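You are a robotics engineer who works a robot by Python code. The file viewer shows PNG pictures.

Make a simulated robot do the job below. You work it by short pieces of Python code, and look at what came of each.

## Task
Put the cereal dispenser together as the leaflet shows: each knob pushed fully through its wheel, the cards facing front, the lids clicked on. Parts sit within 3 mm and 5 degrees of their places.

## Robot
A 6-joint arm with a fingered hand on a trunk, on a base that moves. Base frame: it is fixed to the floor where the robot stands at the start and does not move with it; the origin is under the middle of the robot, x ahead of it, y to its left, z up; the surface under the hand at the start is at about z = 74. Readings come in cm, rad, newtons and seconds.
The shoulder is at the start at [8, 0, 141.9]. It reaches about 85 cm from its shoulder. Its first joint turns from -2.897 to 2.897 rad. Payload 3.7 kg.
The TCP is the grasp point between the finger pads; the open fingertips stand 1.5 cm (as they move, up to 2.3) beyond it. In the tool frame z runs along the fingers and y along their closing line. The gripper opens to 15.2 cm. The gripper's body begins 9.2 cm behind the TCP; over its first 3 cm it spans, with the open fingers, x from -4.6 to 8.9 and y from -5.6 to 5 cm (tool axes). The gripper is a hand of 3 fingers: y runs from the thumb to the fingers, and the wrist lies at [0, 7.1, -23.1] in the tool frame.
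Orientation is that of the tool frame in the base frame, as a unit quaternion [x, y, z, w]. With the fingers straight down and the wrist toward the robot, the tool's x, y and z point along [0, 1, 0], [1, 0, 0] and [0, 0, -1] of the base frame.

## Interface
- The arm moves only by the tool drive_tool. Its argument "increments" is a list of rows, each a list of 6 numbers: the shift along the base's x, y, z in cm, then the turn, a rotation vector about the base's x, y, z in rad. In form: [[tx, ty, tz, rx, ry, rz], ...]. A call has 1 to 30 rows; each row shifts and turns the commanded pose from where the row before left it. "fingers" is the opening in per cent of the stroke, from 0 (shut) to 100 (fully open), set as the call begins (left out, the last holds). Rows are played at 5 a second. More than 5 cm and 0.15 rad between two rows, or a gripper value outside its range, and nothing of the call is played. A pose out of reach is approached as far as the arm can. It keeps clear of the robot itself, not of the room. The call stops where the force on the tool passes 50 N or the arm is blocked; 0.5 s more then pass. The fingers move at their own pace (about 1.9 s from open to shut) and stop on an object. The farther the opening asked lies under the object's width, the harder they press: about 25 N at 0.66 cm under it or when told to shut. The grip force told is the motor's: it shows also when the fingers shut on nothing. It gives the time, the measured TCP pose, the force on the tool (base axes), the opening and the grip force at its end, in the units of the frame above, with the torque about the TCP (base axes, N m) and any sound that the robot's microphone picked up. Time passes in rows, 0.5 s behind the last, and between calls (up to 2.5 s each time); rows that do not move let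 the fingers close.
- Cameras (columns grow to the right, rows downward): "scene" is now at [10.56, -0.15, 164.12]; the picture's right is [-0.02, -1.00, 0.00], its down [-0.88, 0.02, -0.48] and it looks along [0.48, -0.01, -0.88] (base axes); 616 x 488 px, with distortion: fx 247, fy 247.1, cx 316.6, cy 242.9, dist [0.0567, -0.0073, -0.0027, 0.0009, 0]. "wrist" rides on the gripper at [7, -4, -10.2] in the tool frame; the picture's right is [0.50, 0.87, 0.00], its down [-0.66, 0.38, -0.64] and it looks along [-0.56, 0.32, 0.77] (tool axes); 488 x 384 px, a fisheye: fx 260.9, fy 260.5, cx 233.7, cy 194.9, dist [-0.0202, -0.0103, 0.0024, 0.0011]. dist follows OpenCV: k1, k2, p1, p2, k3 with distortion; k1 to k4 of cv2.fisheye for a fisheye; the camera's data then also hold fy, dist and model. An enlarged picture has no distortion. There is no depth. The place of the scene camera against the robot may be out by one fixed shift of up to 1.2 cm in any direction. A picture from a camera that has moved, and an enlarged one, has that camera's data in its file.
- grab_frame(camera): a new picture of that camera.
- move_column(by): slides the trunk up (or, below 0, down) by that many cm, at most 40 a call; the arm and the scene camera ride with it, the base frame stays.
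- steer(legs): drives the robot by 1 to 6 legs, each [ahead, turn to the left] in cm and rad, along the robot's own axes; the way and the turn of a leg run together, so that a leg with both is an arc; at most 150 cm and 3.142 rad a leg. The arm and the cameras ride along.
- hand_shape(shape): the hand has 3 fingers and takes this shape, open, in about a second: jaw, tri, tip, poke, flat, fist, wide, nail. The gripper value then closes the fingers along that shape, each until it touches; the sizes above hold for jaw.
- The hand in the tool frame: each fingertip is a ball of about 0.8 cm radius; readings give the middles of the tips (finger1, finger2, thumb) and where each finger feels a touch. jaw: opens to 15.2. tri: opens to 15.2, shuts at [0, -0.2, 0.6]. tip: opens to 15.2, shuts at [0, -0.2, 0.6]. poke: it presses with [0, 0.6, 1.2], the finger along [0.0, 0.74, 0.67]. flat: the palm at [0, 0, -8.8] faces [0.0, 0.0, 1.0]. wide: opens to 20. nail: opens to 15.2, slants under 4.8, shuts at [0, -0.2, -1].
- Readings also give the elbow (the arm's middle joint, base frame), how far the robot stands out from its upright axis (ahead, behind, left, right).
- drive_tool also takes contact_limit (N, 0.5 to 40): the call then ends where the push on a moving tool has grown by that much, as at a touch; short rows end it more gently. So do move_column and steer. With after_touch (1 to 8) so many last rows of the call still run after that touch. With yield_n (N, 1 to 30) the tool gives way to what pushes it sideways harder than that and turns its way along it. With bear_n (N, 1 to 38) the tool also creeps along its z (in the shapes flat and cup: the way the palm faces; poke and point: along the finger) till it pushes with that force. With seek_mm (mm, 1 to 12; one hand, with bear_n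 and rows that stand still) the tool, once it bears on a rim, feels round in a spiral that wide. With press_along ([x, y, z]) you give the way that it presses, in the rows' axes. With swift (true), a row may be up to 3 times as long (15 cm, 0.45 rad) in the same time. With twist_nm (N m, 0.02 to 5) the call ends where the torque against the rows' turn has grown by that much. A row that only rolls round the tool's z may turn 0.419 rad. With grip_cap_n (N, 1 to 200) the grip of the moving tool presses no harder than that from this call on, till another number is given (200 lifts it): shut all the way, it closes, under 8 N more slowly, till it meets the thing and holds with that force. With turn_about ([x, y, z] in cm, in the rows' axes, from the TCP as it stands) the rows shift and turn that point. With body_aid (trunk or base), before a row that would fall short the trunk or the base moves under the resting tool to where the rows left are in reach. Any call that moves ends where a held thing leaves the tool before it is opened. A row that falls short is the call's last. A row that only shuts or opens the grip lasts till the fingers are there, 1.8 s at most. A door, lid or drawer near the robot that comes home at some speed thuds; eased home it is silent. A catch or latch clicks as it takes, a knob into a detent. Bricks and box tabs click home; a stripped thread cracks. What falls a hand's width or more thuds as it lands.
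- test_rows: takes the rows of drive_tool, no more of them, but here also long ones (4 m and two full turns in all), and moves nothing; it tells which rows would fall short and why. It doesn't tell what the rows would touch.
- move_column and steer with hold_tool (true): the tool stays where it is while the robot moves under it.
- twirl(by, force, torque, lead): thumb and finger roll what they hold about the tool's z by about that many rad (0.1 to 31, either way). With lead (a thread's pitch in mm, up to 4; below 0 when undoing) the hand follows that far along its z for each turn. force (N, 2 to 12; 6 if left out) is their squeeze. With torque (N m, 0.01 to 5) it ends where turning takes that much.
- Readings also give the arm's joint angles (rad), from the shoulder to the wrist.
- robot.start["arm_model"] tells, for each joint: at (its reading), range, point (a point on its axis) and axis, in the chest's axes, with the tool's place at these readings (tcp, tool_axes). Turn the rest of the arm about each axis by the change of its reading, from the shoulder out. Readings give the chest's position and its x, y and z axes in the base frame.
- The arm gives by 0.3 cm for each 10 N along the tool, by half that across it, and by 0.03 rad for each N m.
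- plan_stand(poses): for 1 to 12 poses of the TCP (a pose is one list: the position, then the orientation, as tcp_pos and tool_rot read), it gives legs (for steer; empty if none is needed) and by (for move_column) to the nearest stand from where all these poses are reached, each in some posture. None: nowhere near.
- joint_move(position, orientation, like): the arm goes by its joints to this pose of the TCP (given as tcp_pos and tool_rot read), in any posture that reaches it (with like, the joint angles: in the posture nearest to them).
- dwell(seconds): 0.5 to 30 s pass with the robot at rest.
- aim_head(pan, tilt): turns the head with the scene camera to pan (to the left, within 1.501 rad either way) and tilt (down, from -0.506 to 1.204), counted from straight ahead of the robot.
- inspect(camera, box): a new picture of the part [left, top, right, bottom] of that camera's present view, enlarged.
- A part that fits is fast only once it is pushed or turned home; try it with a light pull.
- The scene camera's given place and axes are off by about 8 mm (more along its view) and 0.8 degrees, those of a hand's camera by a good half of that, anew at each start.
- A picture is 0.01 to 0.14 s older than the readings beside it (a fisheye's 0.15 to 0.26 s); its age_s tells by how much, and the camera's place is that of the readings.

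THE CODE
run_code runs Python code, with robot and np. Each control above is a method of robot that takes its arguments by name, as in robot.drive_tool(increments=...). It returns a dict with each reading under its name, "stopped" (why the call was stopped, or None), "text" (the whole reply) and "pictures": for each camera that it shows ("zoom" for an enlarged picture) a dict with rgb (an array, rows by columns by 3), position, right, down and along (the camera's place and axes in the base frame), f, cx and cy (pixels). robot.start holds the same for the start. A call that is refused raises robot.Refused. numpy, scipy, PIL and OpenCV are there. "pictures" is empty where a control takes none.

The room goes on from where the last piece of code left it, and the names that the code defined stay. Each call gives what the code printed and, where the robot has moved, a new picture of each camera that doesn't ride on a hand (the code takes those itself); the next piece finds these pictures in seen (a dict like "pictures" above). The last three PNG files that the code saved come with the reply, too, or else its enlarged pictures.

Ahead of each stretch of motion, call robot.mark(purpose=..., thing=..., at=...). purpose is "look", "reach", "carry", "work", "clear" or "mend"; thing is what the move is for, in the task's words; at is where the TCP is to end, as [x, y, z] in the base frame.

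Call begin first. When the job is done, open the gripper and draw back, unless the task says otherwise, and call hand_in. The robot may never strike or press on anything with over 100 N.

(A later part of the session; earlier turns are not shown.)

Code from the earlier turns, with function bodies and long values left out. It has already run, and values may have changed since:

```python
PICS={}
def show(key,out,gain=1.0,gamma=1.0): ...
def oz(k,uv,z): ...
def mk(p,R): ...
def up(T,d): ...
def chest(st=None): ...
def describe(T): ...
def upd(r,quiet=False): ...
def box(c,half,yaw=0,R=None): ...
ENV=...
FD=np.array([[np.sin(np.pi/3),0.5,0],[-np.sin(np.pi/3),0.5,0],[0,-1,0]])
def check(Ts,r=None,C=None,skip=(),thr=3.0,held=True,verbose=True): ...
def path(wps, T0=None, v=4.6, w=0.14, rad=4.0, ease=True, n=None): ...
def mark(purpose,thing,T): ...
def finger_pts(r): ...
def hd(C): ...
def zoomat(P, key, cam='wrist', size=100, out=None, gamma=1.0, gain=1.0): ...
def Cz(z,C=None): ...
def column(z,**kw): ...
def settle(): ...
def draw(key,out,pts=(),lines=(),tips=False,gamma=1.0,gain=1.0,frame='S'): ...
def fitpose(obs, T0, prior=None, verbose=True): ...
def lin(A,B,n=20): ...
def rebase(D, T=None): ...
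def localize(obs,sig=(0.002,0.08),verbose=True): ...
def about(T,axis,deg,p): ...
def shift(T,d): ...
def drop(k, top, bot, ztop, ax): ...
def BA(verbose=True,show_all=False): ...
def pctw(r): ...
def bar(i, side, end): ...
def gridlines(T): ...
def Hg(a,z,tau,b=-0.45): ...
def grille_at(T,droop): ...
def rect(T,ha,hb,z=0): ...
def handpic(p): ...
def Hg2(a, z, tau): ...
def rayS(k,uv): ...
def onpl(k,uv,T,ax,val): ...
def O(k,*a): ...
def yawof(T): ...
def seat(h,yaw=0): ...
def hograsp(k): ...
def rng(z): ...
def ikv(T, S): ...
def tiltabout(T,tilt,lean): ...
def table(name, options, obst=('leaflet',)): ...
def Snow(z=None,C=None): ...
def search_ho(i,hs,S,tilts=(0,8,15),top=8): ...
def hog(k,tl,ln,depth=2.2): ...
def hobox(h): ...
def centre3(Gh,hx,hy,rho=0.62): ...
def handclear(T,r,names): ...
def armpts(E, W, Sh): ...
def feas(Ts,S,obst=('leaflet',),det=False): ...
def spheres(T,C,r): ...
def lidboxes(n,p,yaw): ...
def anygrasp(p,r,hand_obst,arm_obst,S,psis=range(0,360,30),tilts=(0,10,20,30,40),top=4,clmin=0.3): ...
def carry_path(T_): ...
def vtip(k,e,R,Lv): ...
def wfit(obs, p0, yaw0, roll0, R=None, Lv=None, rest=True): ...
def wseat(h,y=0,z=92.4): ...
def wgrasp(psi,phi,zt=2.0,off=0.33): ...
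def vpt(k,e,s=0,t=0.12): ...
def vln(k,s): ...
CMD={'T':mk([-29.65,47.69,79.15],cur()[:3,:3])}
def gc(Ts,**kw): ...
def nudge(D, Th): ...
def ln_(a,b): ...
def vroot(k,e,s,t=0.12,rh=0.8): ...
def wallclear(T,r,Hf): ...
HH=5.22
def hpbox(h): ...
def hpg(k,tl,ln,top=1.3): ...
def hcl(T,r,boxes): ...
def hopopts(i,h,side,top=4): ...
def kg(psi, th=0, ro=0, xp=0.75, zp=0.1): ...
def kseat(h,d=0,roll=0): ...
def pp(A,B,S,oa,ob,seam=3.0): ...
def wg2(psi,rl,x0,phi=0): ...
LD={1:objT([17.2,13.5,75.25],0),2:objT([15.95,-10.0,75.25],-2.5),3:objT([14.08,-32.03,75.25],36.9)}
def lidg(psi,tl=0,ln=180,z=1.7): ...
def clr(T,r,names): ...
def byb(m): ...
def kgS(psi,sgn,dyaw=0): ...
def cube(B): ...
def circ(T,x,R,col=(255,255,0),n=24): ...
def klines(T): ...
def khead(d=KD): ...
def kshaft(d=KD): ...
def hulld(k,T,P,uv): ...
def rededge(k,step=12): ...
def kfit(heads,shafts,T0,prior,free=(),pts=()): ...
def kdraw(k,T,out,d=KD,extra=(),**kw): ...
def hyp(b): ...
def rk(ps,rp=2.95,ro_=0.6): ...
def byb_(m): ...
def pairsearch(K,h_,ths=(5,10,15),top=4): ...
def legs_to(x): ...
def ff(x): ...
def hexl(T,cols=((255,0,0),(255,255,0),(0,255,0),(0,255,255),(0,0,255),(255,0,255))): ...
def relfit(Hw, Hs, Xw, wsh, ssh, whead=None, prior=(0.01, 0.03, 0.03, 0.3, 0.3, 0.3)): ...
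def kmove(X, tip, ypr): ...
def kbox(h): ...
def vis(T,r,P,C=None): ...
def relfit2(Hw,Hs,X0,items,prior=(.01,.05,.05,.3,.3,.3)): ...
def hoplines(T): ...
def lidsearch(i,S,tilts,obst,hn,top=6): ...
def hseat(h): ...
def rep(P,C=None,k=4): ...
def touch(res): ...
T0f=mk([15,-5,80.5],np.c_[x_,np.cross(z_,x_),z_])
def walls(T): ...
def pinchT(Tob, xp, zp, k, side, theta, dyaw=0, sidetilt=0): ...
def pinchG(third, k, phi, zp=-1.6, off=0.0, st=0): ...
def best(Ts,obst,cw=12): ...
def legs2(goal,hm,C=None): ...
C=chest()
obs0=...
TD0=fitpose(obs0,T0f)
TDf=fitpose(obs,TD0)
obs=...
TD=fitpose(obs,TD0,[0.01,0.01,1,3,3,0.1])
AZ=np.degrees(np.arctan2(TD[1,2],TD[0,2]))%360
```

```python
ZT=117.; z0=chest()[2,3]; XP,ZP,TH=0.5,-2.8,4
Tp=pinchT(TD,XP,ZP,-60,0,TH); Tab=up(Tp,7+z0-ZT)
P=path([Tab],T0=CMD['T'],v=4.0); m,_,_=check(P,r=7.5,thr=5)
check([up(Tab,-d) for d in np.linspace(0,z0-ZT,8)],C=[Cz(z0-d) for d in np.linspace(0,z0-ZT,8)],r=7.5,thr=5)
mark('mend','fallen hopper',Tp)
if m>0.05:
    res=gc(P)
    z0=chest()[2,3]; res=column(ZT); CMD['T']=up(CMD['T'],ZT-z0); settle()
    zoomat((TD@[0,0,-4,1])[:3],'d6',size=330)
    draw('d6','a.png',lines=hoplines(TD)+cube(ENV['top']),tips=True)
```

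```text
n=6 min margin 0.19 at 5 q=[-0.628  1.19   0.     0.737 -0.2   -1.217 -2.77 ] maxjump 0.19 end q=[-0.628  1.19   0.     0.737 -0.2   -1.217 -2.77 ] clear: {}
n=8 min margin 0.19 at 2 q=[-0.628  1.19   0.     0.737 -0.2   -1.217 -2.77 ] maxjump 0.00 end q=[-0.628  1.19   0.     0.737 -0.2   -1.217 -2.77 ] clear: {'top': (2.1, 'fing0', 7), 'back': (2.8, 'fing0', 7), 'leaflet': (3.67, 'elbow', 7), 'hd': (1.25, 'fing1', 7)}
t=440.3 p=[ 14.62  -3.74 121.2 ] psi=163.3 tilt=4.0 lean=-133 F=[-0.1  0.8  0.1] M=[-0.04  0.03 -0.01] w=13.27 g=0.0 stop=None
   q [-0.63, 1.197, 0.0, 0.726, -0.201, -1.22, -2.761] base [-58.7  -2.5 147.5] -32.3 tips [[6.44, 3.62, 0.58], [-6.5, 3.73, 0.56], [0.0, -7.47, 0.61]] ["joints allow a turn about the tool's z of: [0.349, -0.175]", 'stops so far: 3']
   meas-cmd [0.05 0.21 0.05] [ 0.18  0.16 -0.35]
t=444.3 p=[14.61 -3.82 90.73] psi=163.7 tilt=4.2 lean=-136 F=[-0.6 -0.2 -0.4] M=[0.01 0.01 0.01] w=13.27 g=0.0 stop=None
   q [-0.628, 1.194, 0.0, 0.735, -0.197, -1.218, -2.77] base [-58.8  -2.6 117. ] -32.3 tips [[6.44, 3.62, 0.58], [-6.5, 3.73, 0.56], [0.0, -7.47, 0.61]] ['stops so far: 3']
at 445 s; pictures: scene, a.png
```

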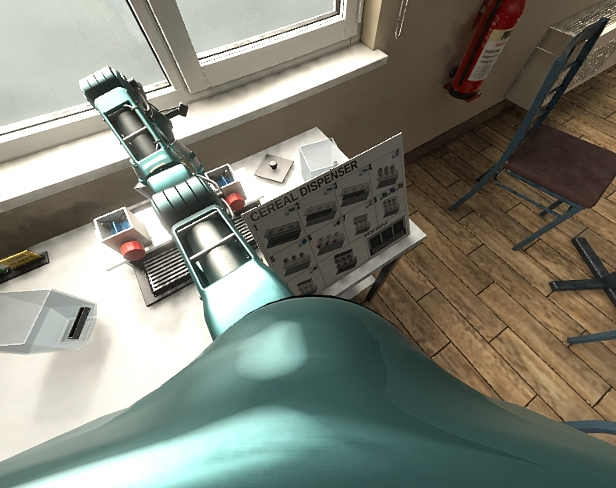

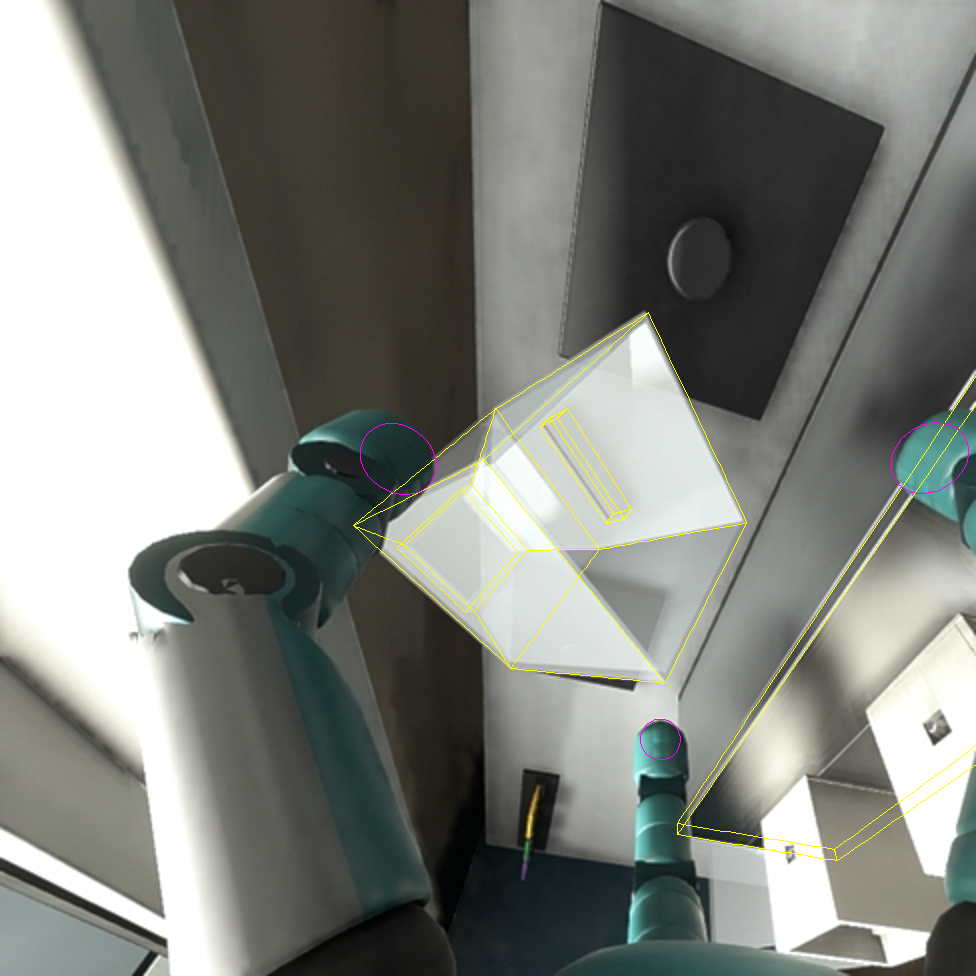

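```python
zoomat((TD@[0,0,-3,1])[:3],'d7',size=190,out='a.png')
zoomat([3.1,3,90.2],'backs2',size=120,out='b.png')
zoomat([19.1,45,77],'cardsE',size=50,out='c.png',gamma=0.6)
```

```text
at 445 s; pictures: a.png, b.png, c.png
```

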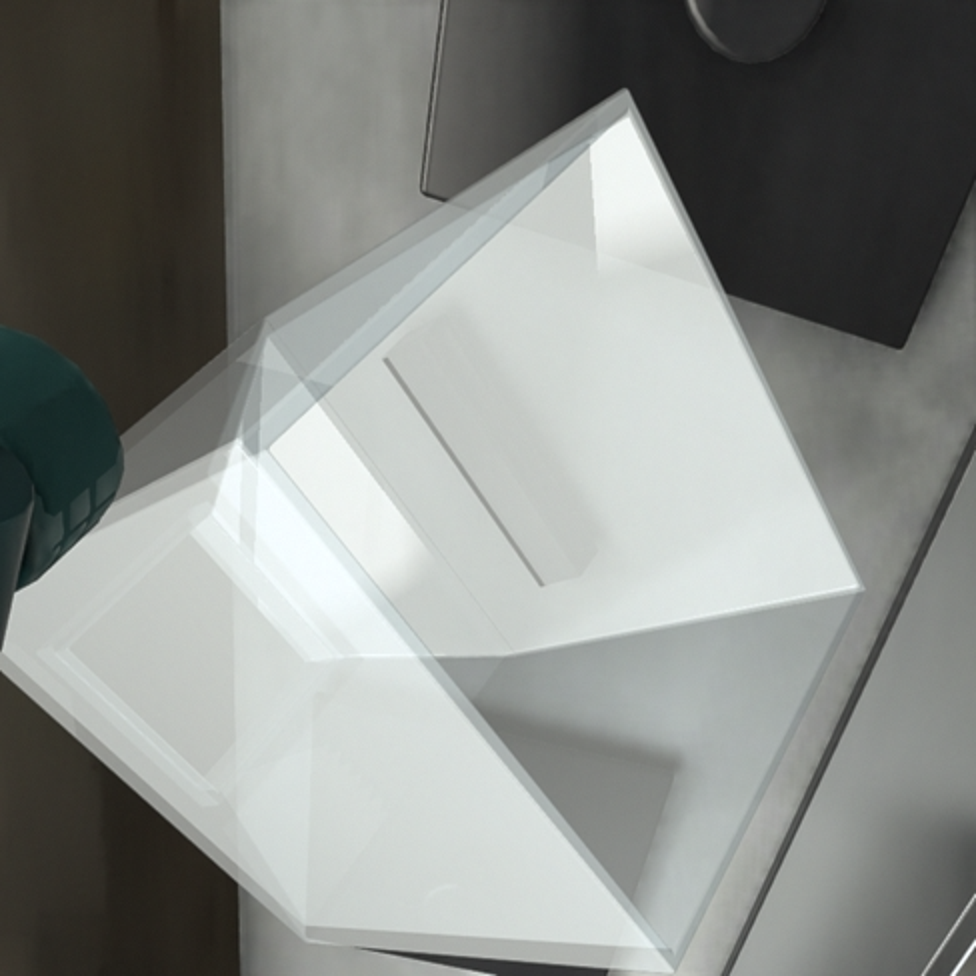

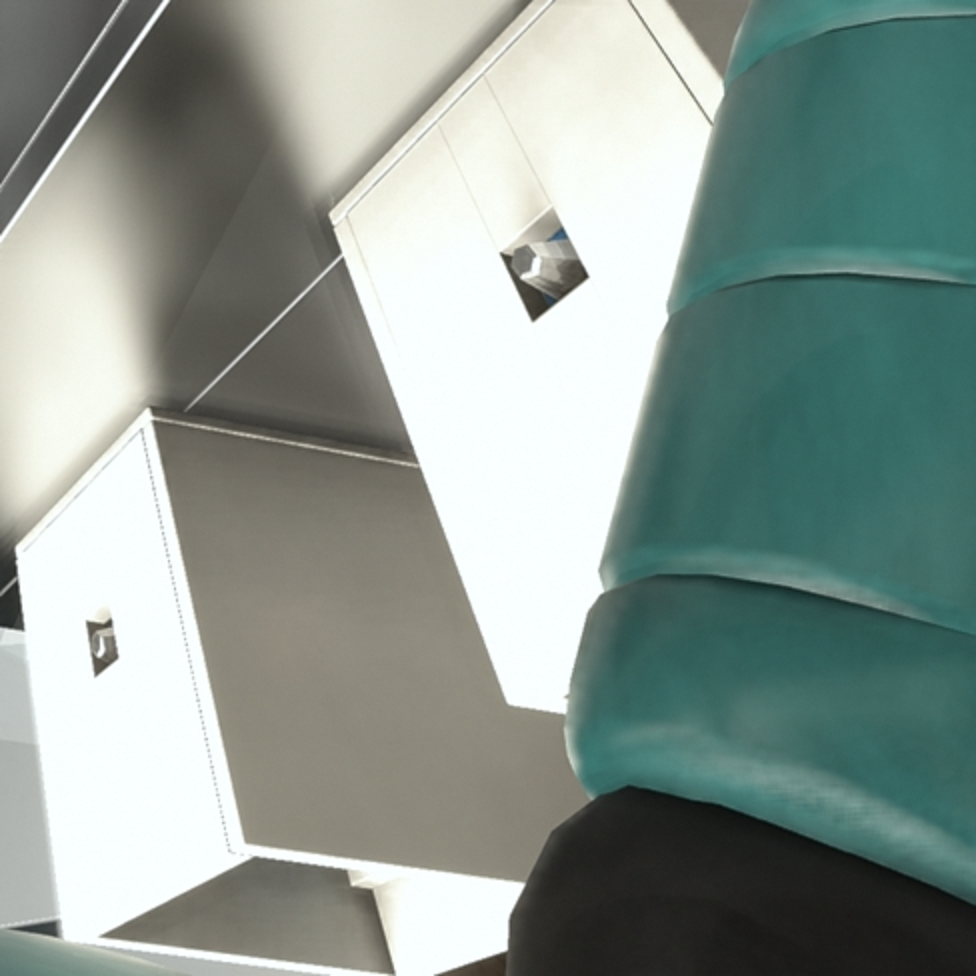

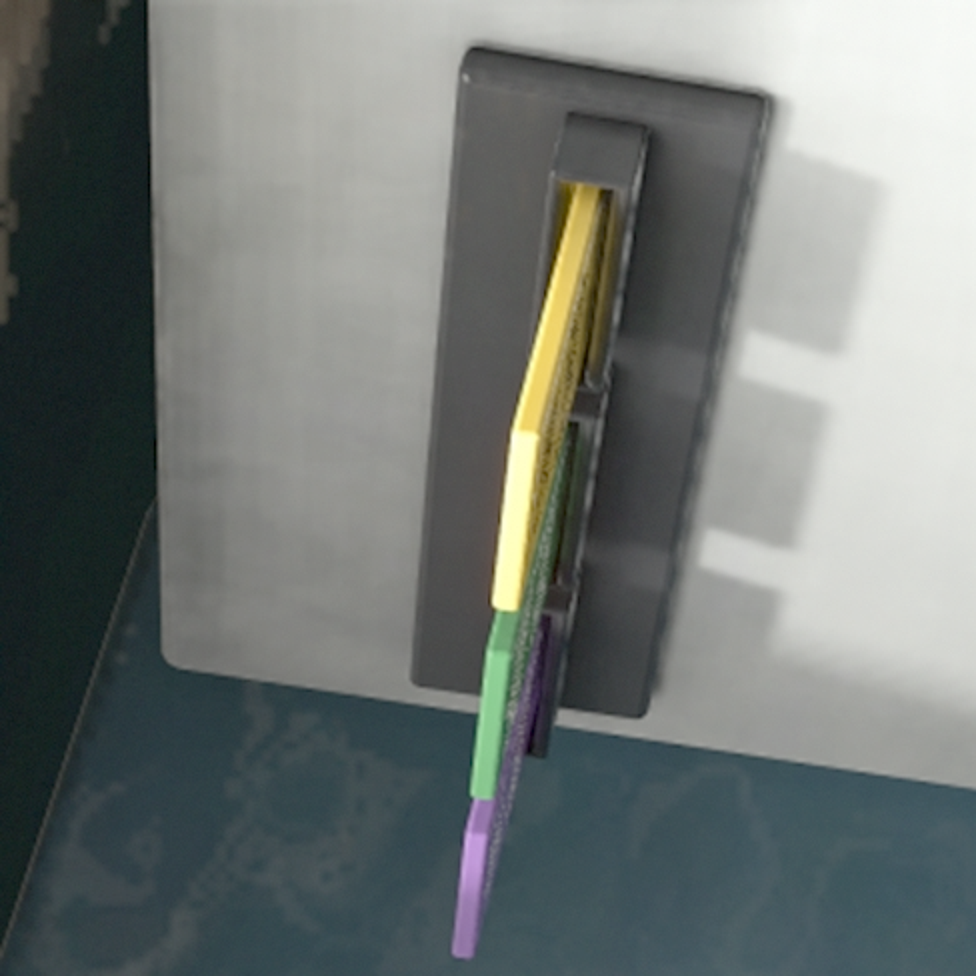

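```python
obs=O('d7',((627,88),[-HH,-HH,0]),((865,589),[-HH,HH,0]),((676,971),[HH,HH,0]),((303,940),[HH,HH,-11.5]),((266,316),[-HH,-HH,-11.5]),((0,675),ln_([HH,HH,-11.5],[HH,-HH,-11.5])),((123,433),ln_([-HH,-HH,-11.5],[HH,-HH,-11.5])))
TD=fitpose(obs,TD,[0.02,0.02,1,3,3,0.2]); AZ=np.degrees(np.arctan2(TD[1,2],TD[0,2]))%360; print(AZ)
print('top edge',oz('d6',(975,370),87.1),oz('d6',(700,790),87.1))
Tp=pinchT(TD,XP,ZP,-60,0,TH); Th=handpic(PICS['d7']); Tc=nudge(Tp,Th)
print(describe(Th),describe(Tp),describe(Tc))
def tipsin(T,Tob,r): return [(np.linalg.inv(Tob)@T@[*(d*r+[0,0,0.6]),1])[:3].round(2) for d in FD]
print(tipsin(Tp,TD,7.5),clr(Tp,7.5,['top','back']))
P=path([up(Tc,5.5),Tc],T0=CMD['T'],v=1.6,rad=0.5); check(P,r=7.5,skip=('hd',))
draw('d7','a.png',lines=hoplines(TD))
```

```text
fit p=[15.12 -3.51 84.  ] yaw=43.72 pitch=-64.80 roll=-0.27 res [1.5, 0.9, 2.1, 1.0, 4.9, 4.0, 0.4] sd deg [0.3  0.2  0.15] cm [0.02 0.04 0.04]
223.42984681896274
top edge [  8.17  -10.794  87.1  ] [ 8.032 12.833 87.1  ]
p=[14.6  -3.93 90.68] psi=163.8 tilt=4.3 lean=-133 p=[14.63 -3.97 83.62] psi=163.4 tilt=4.0 lean=-137 p=[14.6  -4.   83.57] psi=163.3 tilt=3.8 lean=-140
[array([-4.81,  0.01,  6.71]), array([ 0.69,  6.49, -3.11]), array([ 0.66, -6.5 , -3.11])] {'top': (0.75, 'fing0', 4), 'back': (0.53, 'fing0', 2)}
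n=6 min margin 0.09 at 5 q=[-0.631  1.138  0.     0.586 -0.232 -1.022 -2.714] maxjump 0.04 end q=[-0.631  1.138  0.     0.586 -0.232 -1.022 -2.714] clear: {'top': (0.52, 'fing0', 2), 'back': (0.49, 'fing0', 5), 'leaflet': (2.59, 'elbow', 5)}
at 445 s; pictures: a.png
```

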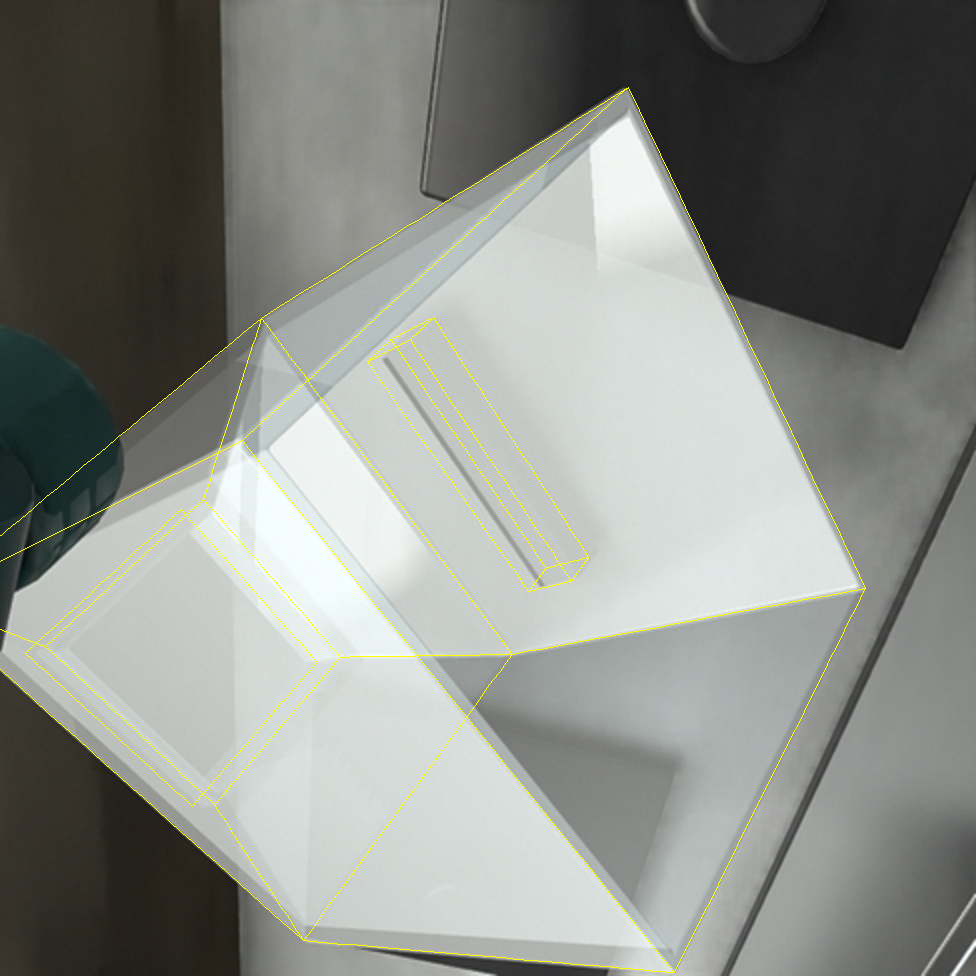

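```python
zoomat([7.5,-7,87.1],'d8',size=170,gamma=0.7)
draw('d8','a.png',lines=[([7.5,-20,87.1],[7.5,10,87.1]),([8.0,-20,87.1],[8.0,10,87.1],(255,0,0))],tips=True,gamma=0.7)
```

```text
at 445 s; pictures: a.png
```

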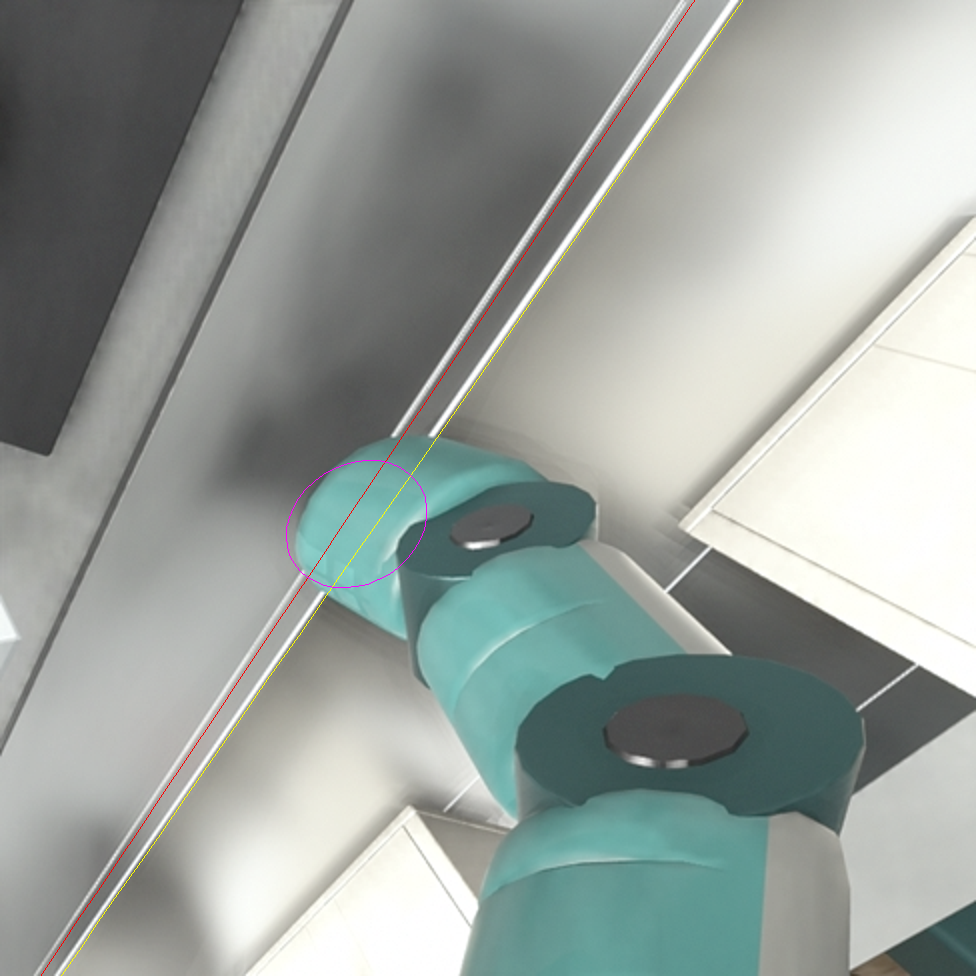

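```python
Th=handpic(PICS['d8']); e1=np.array(FD[0],float); e2=np.array([e1[1],-e1[0],0]); Tf=Th@mk([0,0,0],np.c_[e1,-e2,[0,0,1]])
print(FD[0],np.linalg.det(Tf[:3,:3]))
for nm,uv in (('distal axle',(492,525)),('distal disc out',(597,515)),('distal disc in',(398,550)),('mid axle',(675,730)),('mid disc out',(865,740)),('mid disc in',(518,750))):
    print(nm,[onpl('d8',uv,Tf,1,v) for v in (-0.8,-1.0)])
print(finger_pts(7.4))
```

```text
[0.866 0.5   0.   ] 0.9998856626540196
distal axle [array([ 7.81, -0.8 , -1.75]), array([ 7.66, -1.  , -2.03])]
distal disc out [array([ 8.41, -0.8 , -2.32]), array([ 8.24, -1.  , -2.59])]
distal disc in [array([ 7.04, -0.8 , -1.44]), array([ 6.92, -1.  , -1.73])]
mid axle [array([ 7.16, -0.8 , -5.18]), array([ 7.04, -1.  , -5.35])]
mid disc out [array([ 7.82, -0.8 , -5.8 ]), array([ 7.67, -1.  , -5.95])]
mid disc in [array([ 6.31, -0.8 , -4.82]), array([ 6.22, -1.  , -5.  ])]
[(7.4, 0.58, 0.82), (np.float64(7.483025830258303), np.float64(-0.33177121771217716), 0.9), (np.float64(7.566051660516606), np.float64(-1.2435424354243543), 0.95), (np.float64(7.355227552275523), np.float64(-2.344526445264453), 0.95), (np.float64(7.144403444034441), np.float64(-3.4455104551045515), 0.95), (np.float64(6.933579335793358), np.float64(-4.54649446494465), 1.1), (np.float64(5.822386223862239), np.float64(-6.0309963099631005), 1.1), (np.float64(4.711193111931119), np.float64(-7.51549815498155), 1.15), (np.float64(3.6), np.float64(-9.0), 1.3)]
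at 445 s; pictures: none, as the robot has not moved
```

```python
XP,ZP,TH=2.4,-2.3,5
Tp=pinchT(TD,XP,ZP,-60,0,TH); Th=handpic(PICS['d7']); Tc=nudge(Tp,Th)
print(describe(Tp),tipsin(Tp,TD,7.45),clr(Tp,7.45,['top','back']))
P=path([up(Tc,4.5),Tc],T0=CMD['T'],v=1.5,rad=0.5); m,_,_=check(P,r=7.45,skip=('hd',))
mark('mend','fallen hopper',Tp)
if m>0.08:
    res=gc(P,hold=1,contact_limit=3)
    zoomat((TD@[0,0,-3,1])[:3],'d9',size=330)
    draw('d9','a.png',lines=hoplines(TD)+cube(ENV['top']),tips=True)
    Th=handpic(PICS['d9']); print([(np.linalg.inv(TD)@Th@[*t,1])[:3].round(2) for t in res['fingertips']])
```

```text
p=[14.88 -3.73 85.49] psi=163.4 tilt=5.0 lean=-137 [array([-3.05,  0.01,  7.07]), array([ 2.58,  6.45, -2.59]), array([ 2.55, -6.45, -2.59])] {'top': (0.82, 'fing0', 2), 'back': (0.8, 'fing0', 2)}
n=6 min margin 0.12 at 5 q=[-0.631  1.142  0.     0.644 -0.216 -1.07  -2.724] maxjump 0.03 end q=[-0.631  1.142  0.     0.644 -0.216 -1.07  -2.724] clear: {'top': (0.76, 'fing0', 4), 'back': (0.76, 'fing0', 5), 'leaflet': (2.65, 'elbow', 5)}
t=447.6 p=[14.92 -3.72 85.52] psi=163.2 tilt=4.8 lean=-140 F=[ 0.5 -0.2  0.1] M=[-0.01 -0.    0.01] w=13.27 g=0.1 stop=None
   q [-0.632, 1.14, 0.0, 0.651, -0.218, -1.075, -2.723] base [-58.8  -2.6 117. ] -32.3 tips [[6.44, 3.62, 0.58], [-6.5, 3.73, 0.56], [0.0, -7.47, 0.61]] ["joints allow a turn about the tool's z of: [0.349, -0.175]", 'stops so far: 3']
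   meas-cmd [0.07 0.03 0.08] [-0.03 -0.11 -0.09]
[array([-2.96,  0.  ,  7.06]), array([ 2.64,  6.5 , -2.62]), array([ 2.56, -6.45, -2.54])]
at 448 s; pictures: scene, a.png
```

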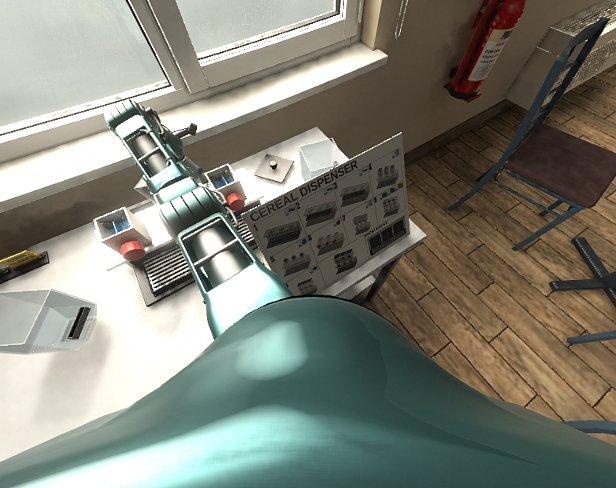

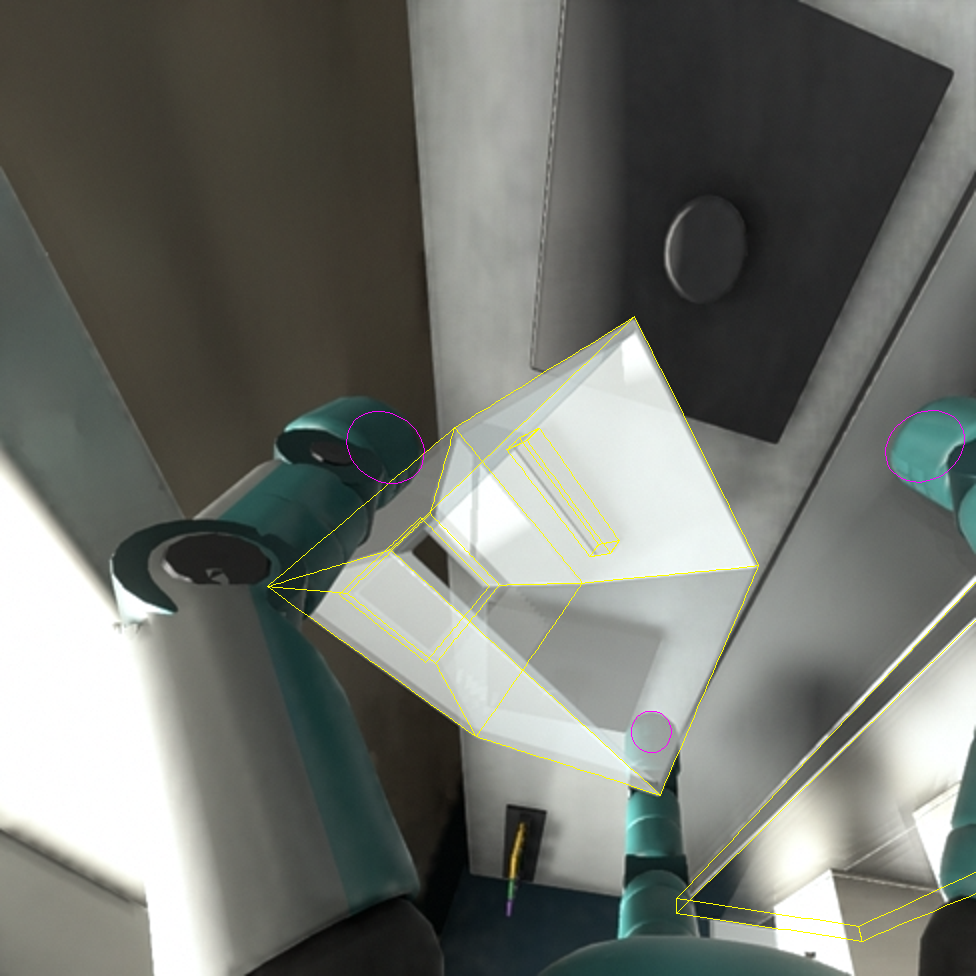

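```python
res=gc([CMD['T']]*10,fingers=0,grip_cap_n=14); print(touch(res))
zoomat((TD@[0,0,-3,1])[:3],'d10',size=330)
draw('d10','a.png',lines=hoplines(TD),tips=True)
Th=handpic(PICS['d10']); print([(np.linalg.inv(TD)@Th@[*t,1])[:3].round(2) for t in res['fingertips']])
```

```text
t=450.5 p=[14.94 -3.73 85.5 ] psi=163.1 tilt=4.8 lean=-140 F=[-0.1 -0.   0.2] M=[-0.04 -0.01 -0.05] w=10.47 g=0.1 stop=None
   q [-0.632, 1.14, 0.0, 0.651, -0.218, -1.075, -2.721] base [-58.8  -2.6 117. ] -32.3 tips [[3.55, 2.03, 0.63], [-6.12, 3.47, 0.63], [0.06, -7.28, 0.64]] ['mean force: [0.09, -0.34, -0.05]', 'touch: [-, -, [-0.41, -6.37, -1.96]]', "joints allow a turn about the tool's z of: [0.349, -0.175]", 'stops so far: 3']
   meas-cmd [0.08 0.02 0.06] [-0.02 -0.11 -0.19]
 [-, -, [-0.41, -6.37, -1.96]]
[array([-1.37,  0.04,  4.17]), array([ 2.47,  6.07, -2.49]), array([ 2.44, -6.33, -2.44])]
at 450 s; pictures: scene, a.png
```

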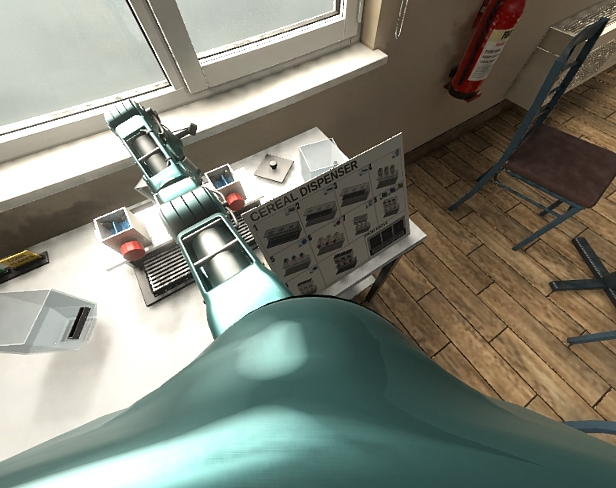

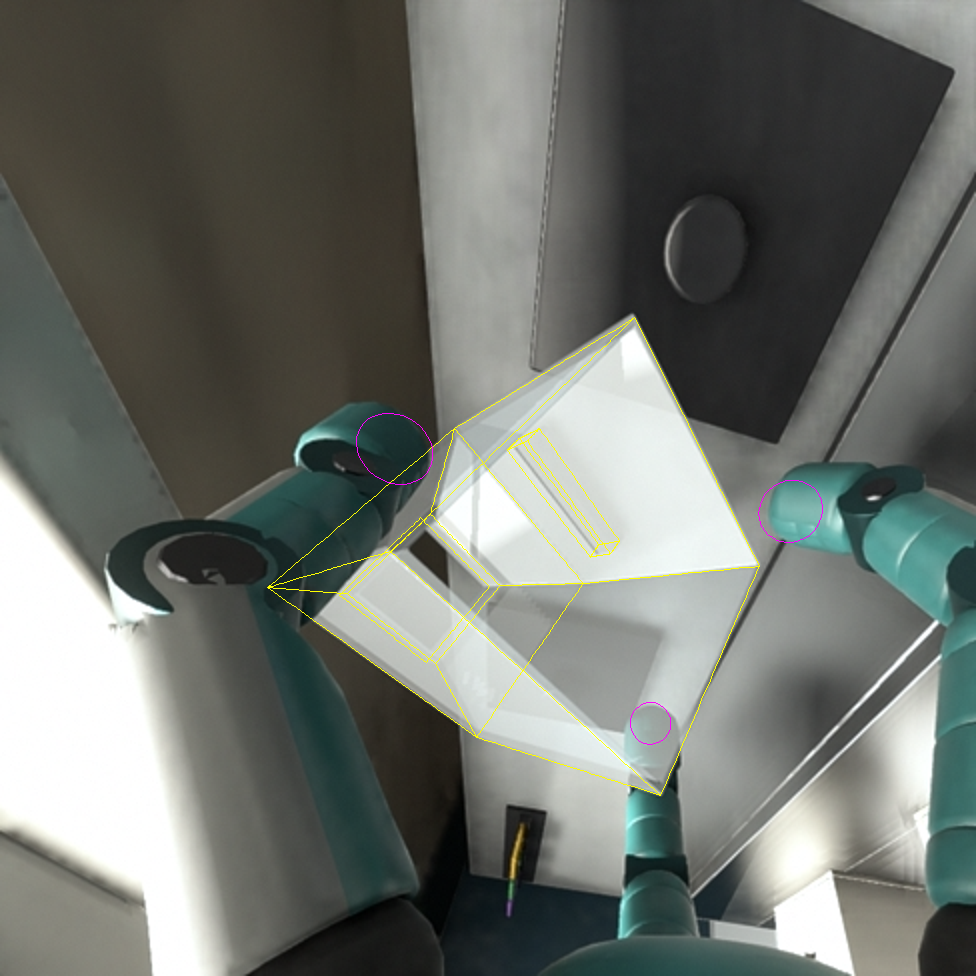

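```python
res=upd(robot.dwell(seconds=1.0)); print(touch(res))
zoomat((TD@[0,0,-3,1])[:3],'d10',size=330)
draw('d10','a.png',lines=hoplines(TD),tips=True)
Th=handpic(PICS['d10']); print([(np.linalg.inv(TD)@Th@[*t,1])[:3].round(2) for t in res['fingertips']])
```

```text
t=451.5 p=[14.93 -3.72 85.49] psi=163.1 tilt=4.8 lean=-140 F=[-0.1 -1.   0. ] M=[ 0.    0.05 -0.03] w=9.41 g=0.0 stop=None
   q [-0.632, 1.14, 0.0, 0.651, -0.218, -1.075, -2.721] base [-58.8  -2.6 117. ] -32.3 tips [[2.12, 1.15, 0.59], [-6.12, 3.47, 0.63], [0.06, -7.28, 0.64]] ['mean force: [0.28, -0.39, 0.05]', 'touch: [-, -, [-0.38, -6.37, -2.03]]', 'stops so far: 3']
 [-, -, [-0.38, -6.37, -2.03]]
[array([-0.49, -0.01,  2.74]), array([ 2.47,  6.08, -2.5 ]), array([ 2.45, -6.32, -2.44])]
at 452 s; pictures: scene, a.png
```

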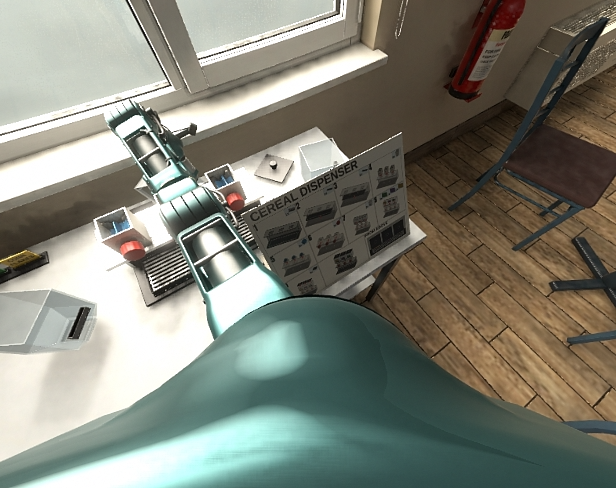

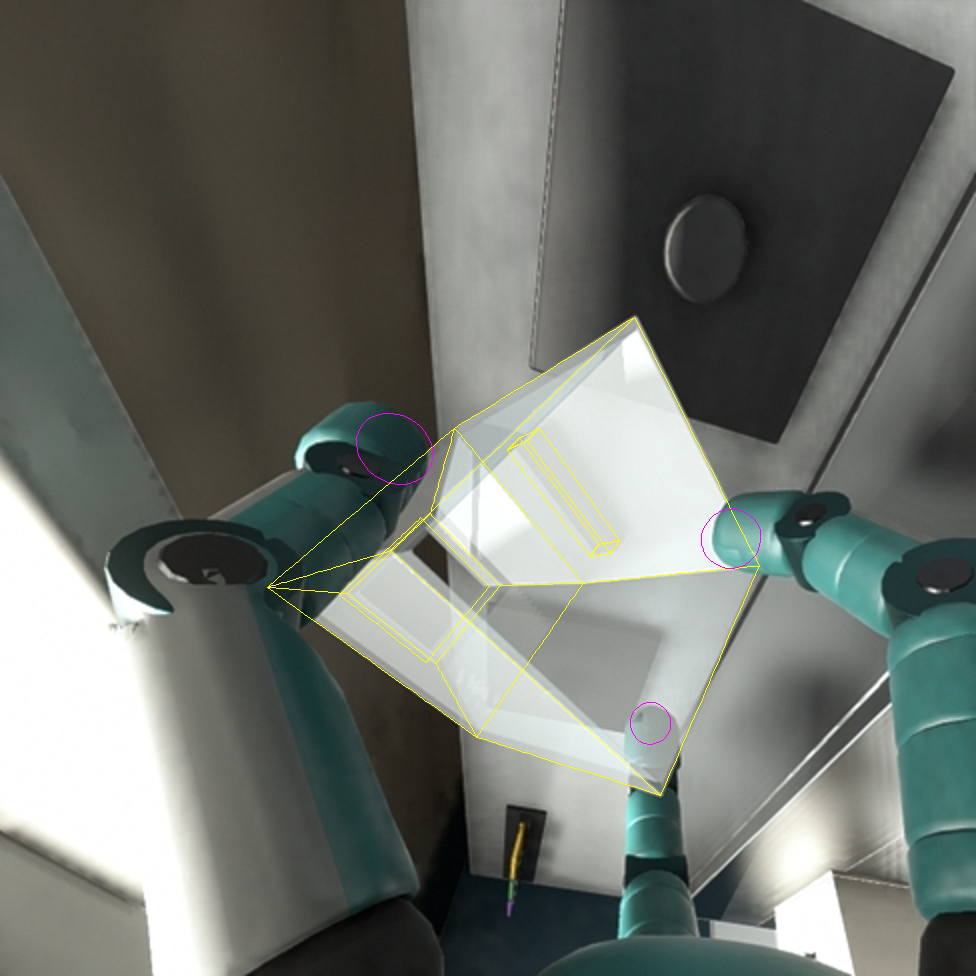

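```python
res=upd(robot.dwell(seconds=1.8)); print(touch(res))
zoomat((TD@[0,0,-3,1])[:3],'d10',size=330)
draw('d10','a.png',lines=hoplines(TD),tips=True)
Th=handpic(PICS['d10']); print([(np.linalg.inv(TD)@Th@[*t,1])[:3].round(2) for t in res['fingertips']])
```

```text
t=453.3 p=[14.93 -3.72 85.5 ] psi=163.1 tilt=4.8 lean=-136 F=[ 0.3 -0.5  0.4] M=[ 0.1   0.03 -0.02] w=8.17 g=14.5 stop=None
   q [-0.632, 1.141, 0.0, 0.649, -0.216, -1.075, -2.721] base [-58.8  -2.6 117. ] -32.3 tips [[-0.93, -0.5, -0.47], [-6.18, 3.61, 0.58], [0.01, -6.34, 0.6]] ['mean force: [0.04, -0.22, 0.14]', 'touch: [-, [-5.98, 3.06, 0.56], [-0.31, -5.95, 0.48]]', 'stops so far: 3']
 [-, [-5.98, 3.06, 0.56], [-0.31, -5.95, 0.48]]
[array([2.06, 0.14, 0.42]), array([ 2.43,  6.31, -2.29]), array([ 2.16, -5.4 , -1.92])]
at 453 s; pictures: scene, a.png
```

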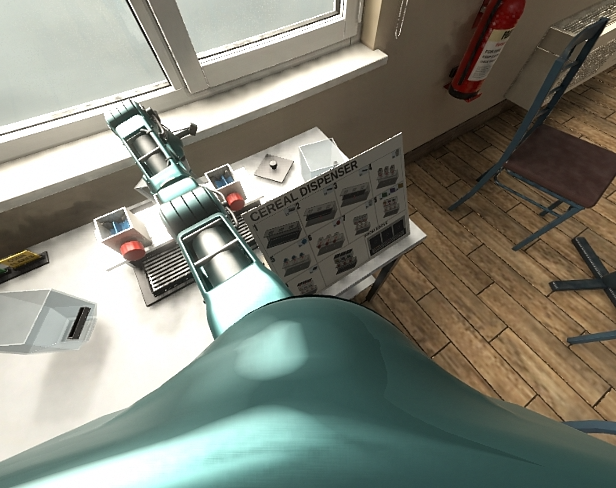

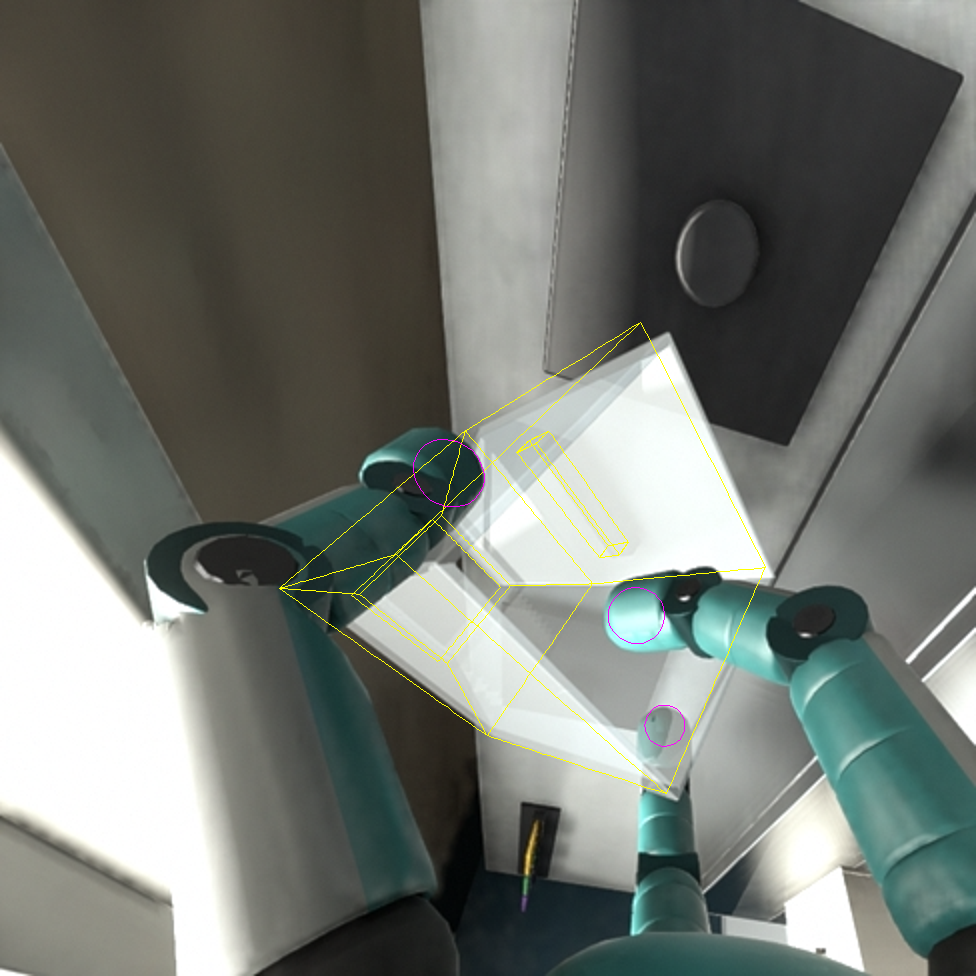

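```python
mark('mend','fallen hopper',up(CMD['T'],6))
T0=CMD['T']; P=[shift(T0,d) for d in ([0.1,0,0.6],[0.3,0,1.4],[0.5,0.1,2.3],[0.6,0.2,3.1],[0.7,0.2,3.8],[0.7,0.2,4.5],[0.7,0.2,5.2],[0.7,0.2,5.6])]
check(P,r=7,skip=('hd',))
res=gc(P,hold=3); print(touch(res))
zoomat((TD@[0,0,-3,1])[:3]+[0,0,4],'d11',size=330,out='a.png')
```

```text
n=8 min margin 0.10 at 4 q=[-0.633  1.226  0.     0.6   -0.213 -1.109 -2.731] maxjump 0.02 end q=[-0.634  1.246  0.     0.623 -0.209 -1.151 -2.741] clear: {'top': (1.1, 'fing0', 0), 'back': (1.13, 'fing0', 0), 'leaflet': (2.84, 'elbow', 0)}
t=456.0 p=[15.44 -3.44 90.99] psi=163.5 tilt=4.8 lean=-139 F=[-2.8  0.9 -2.5] M=[-0.17  0.22  0.1 ] w=8.04 g=13.8 stop=None
   q [-0.632, 1.236, 0.0, 0.649, -0.204, -1.166, -2.749] base [-58.8  -2.6 117. ] -32.3 tips [[-0.93, -0.5, -0.47], [-6.18, 3.61, 0.58], [-0.1, -6.34, 0.49]] ['mean force: [-1.9, 0.66, -2.83]', 'touch: [-, [-5.91, 3.18, 0.69], [-0.31, -5.79, 0.51]]', "joints allow a turn about the tool's z of: [0.349, -0.175]", 'stops so far: 3']
   meas-cmd [-0.11  0.12 -0.05] [ 0.04 -0.04  0.17]
 [-, [-5.91, 3.18, 0.69], [-0.31, -5.79, 0.51]]
at 456 s; pictures: scene, a.png
```

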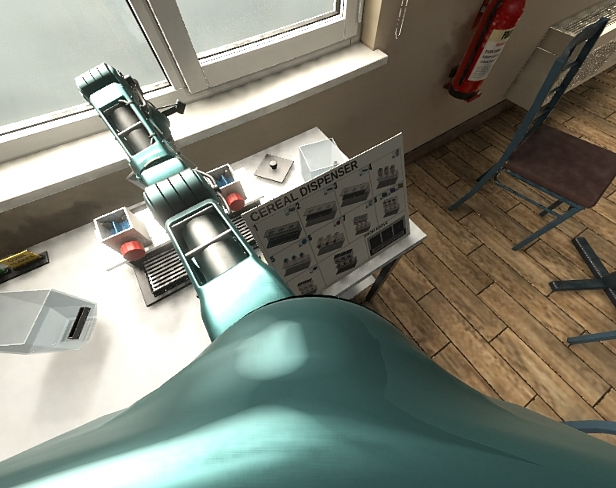

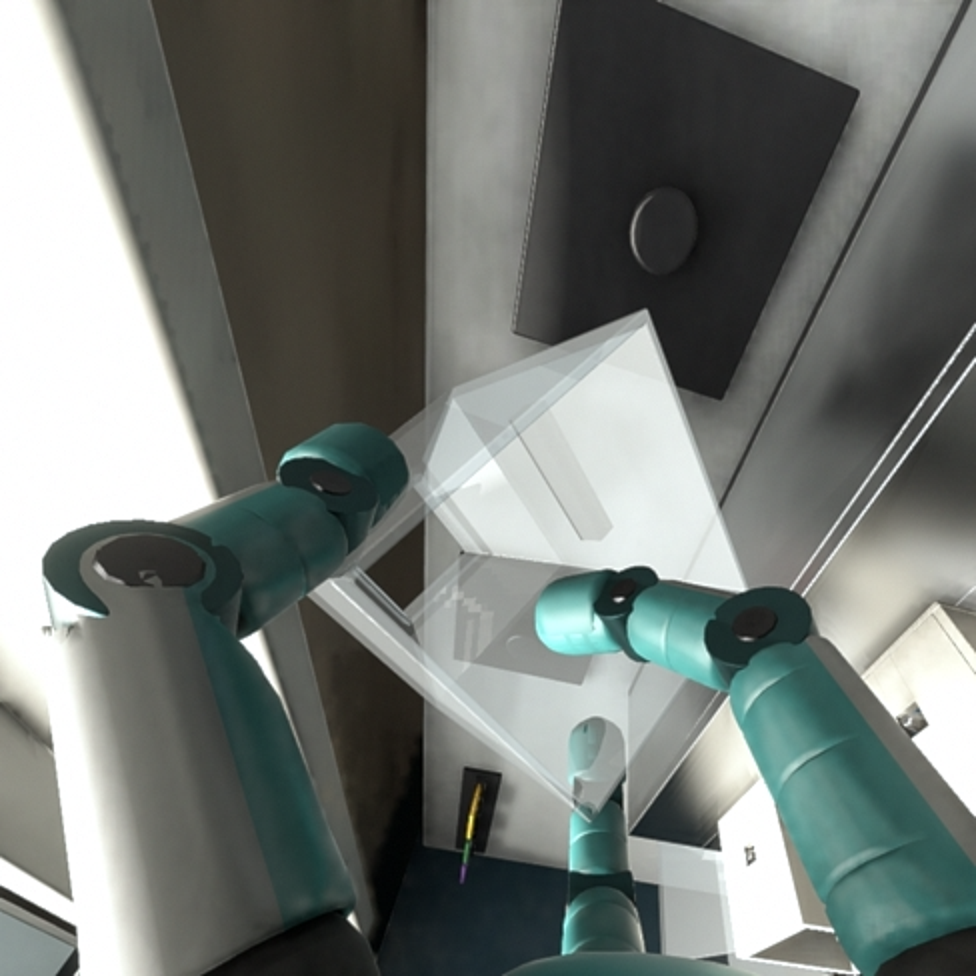

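```python
obs=O('d11',((648,309),[-HH,-HH,0]),((745,585),ln_([-HH,-HH,0],[-HH,HH,0])),((592,824),[HH,HH,0]),((454,386),[-HH,-HH,-11.5]),((392,436),ln_([-HH,-HH,-11.5],[HH,-HH,-11.5])),((625,785),ln_([-HH,HH,0],[HH,HH,0])),((345,565),ln_([-HH,-HH,0],[HH,-HH,0])))
Pm=(TD@[2.3,0.4,-2.1,1])[:3]; T0f=shift(about(TD,TD[:3,1],15,Pm),[0.6,0.3,5.5])
TE=fitpose(obs,T0f); draw('d11','a.png',lines=hoplines(TE)+cube(ENV['sill']),tips=True)
Th=handpic(PICS['d11']); print([(np.linalg.inv(TE)@Th@[*t,1])[:3].round(2) for t in res['fingertips']], 'tilt',np.degrees(np.arccos(TE[2,2])))
for p in ([HH,HH,0],[HH,-HH,0],[-HH,-HH,0],[-HH,HH,0],[HH,HH,-11.5],[HH,-HH,-11.5],[-HH,-HH,-11.5],[-HH,HH,-11.5],[-2.9,0,-16.2],[2.9,-2.7,-16.2]): print(p,(TE@[*p,1])[:3].round(2))
show('d11','b.png',gamma=1.8)
```

```text
fit p=[14.89 -3.34 90.48] yaw=40.34 pitch=-52.27 roll=0.39 res [1.7, 2.9, 1.3, 3.6, 0.8, 4.5, 0.9] sd deg [0.5  0.35 0.36] cm [0.03 0.04 0.07]
[array([ 1.72, -0.42, -0.32]), array([ 2.41,  5.88, -2.65]), array([ 2.68, -5.77, -2.78])] tilt 52.27005559806955
[5.22, 5.22, 0] [13.92  2.69 94.63]
[5.22, -5.22, 0] [20.72 -5.23 94.59]
[-5.22, -5.22, 0] [15.85 -9.37 86.33]
[-5.22, 5.22, 0] [ 9.05 -1.45 86.38]
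[5.22, 5.22, -11.5] [20.81  8.64 87.6 ]
[5.22, -5.22, -11.5] [27.61  0.71 87.55]
[-5.22, -5.22, -11.5] [22.74 -3.42 79.3 ]
[-5.22, 5.22, -11.5] [15.94  4.5  79.34]
[-2.9, 0, -16.2] [23.23  3.89 78.28]
[2.9, -2.7, -16.2] [27.7   4.14 82.85]
at 456 s; pictures: a.png, b.png
```

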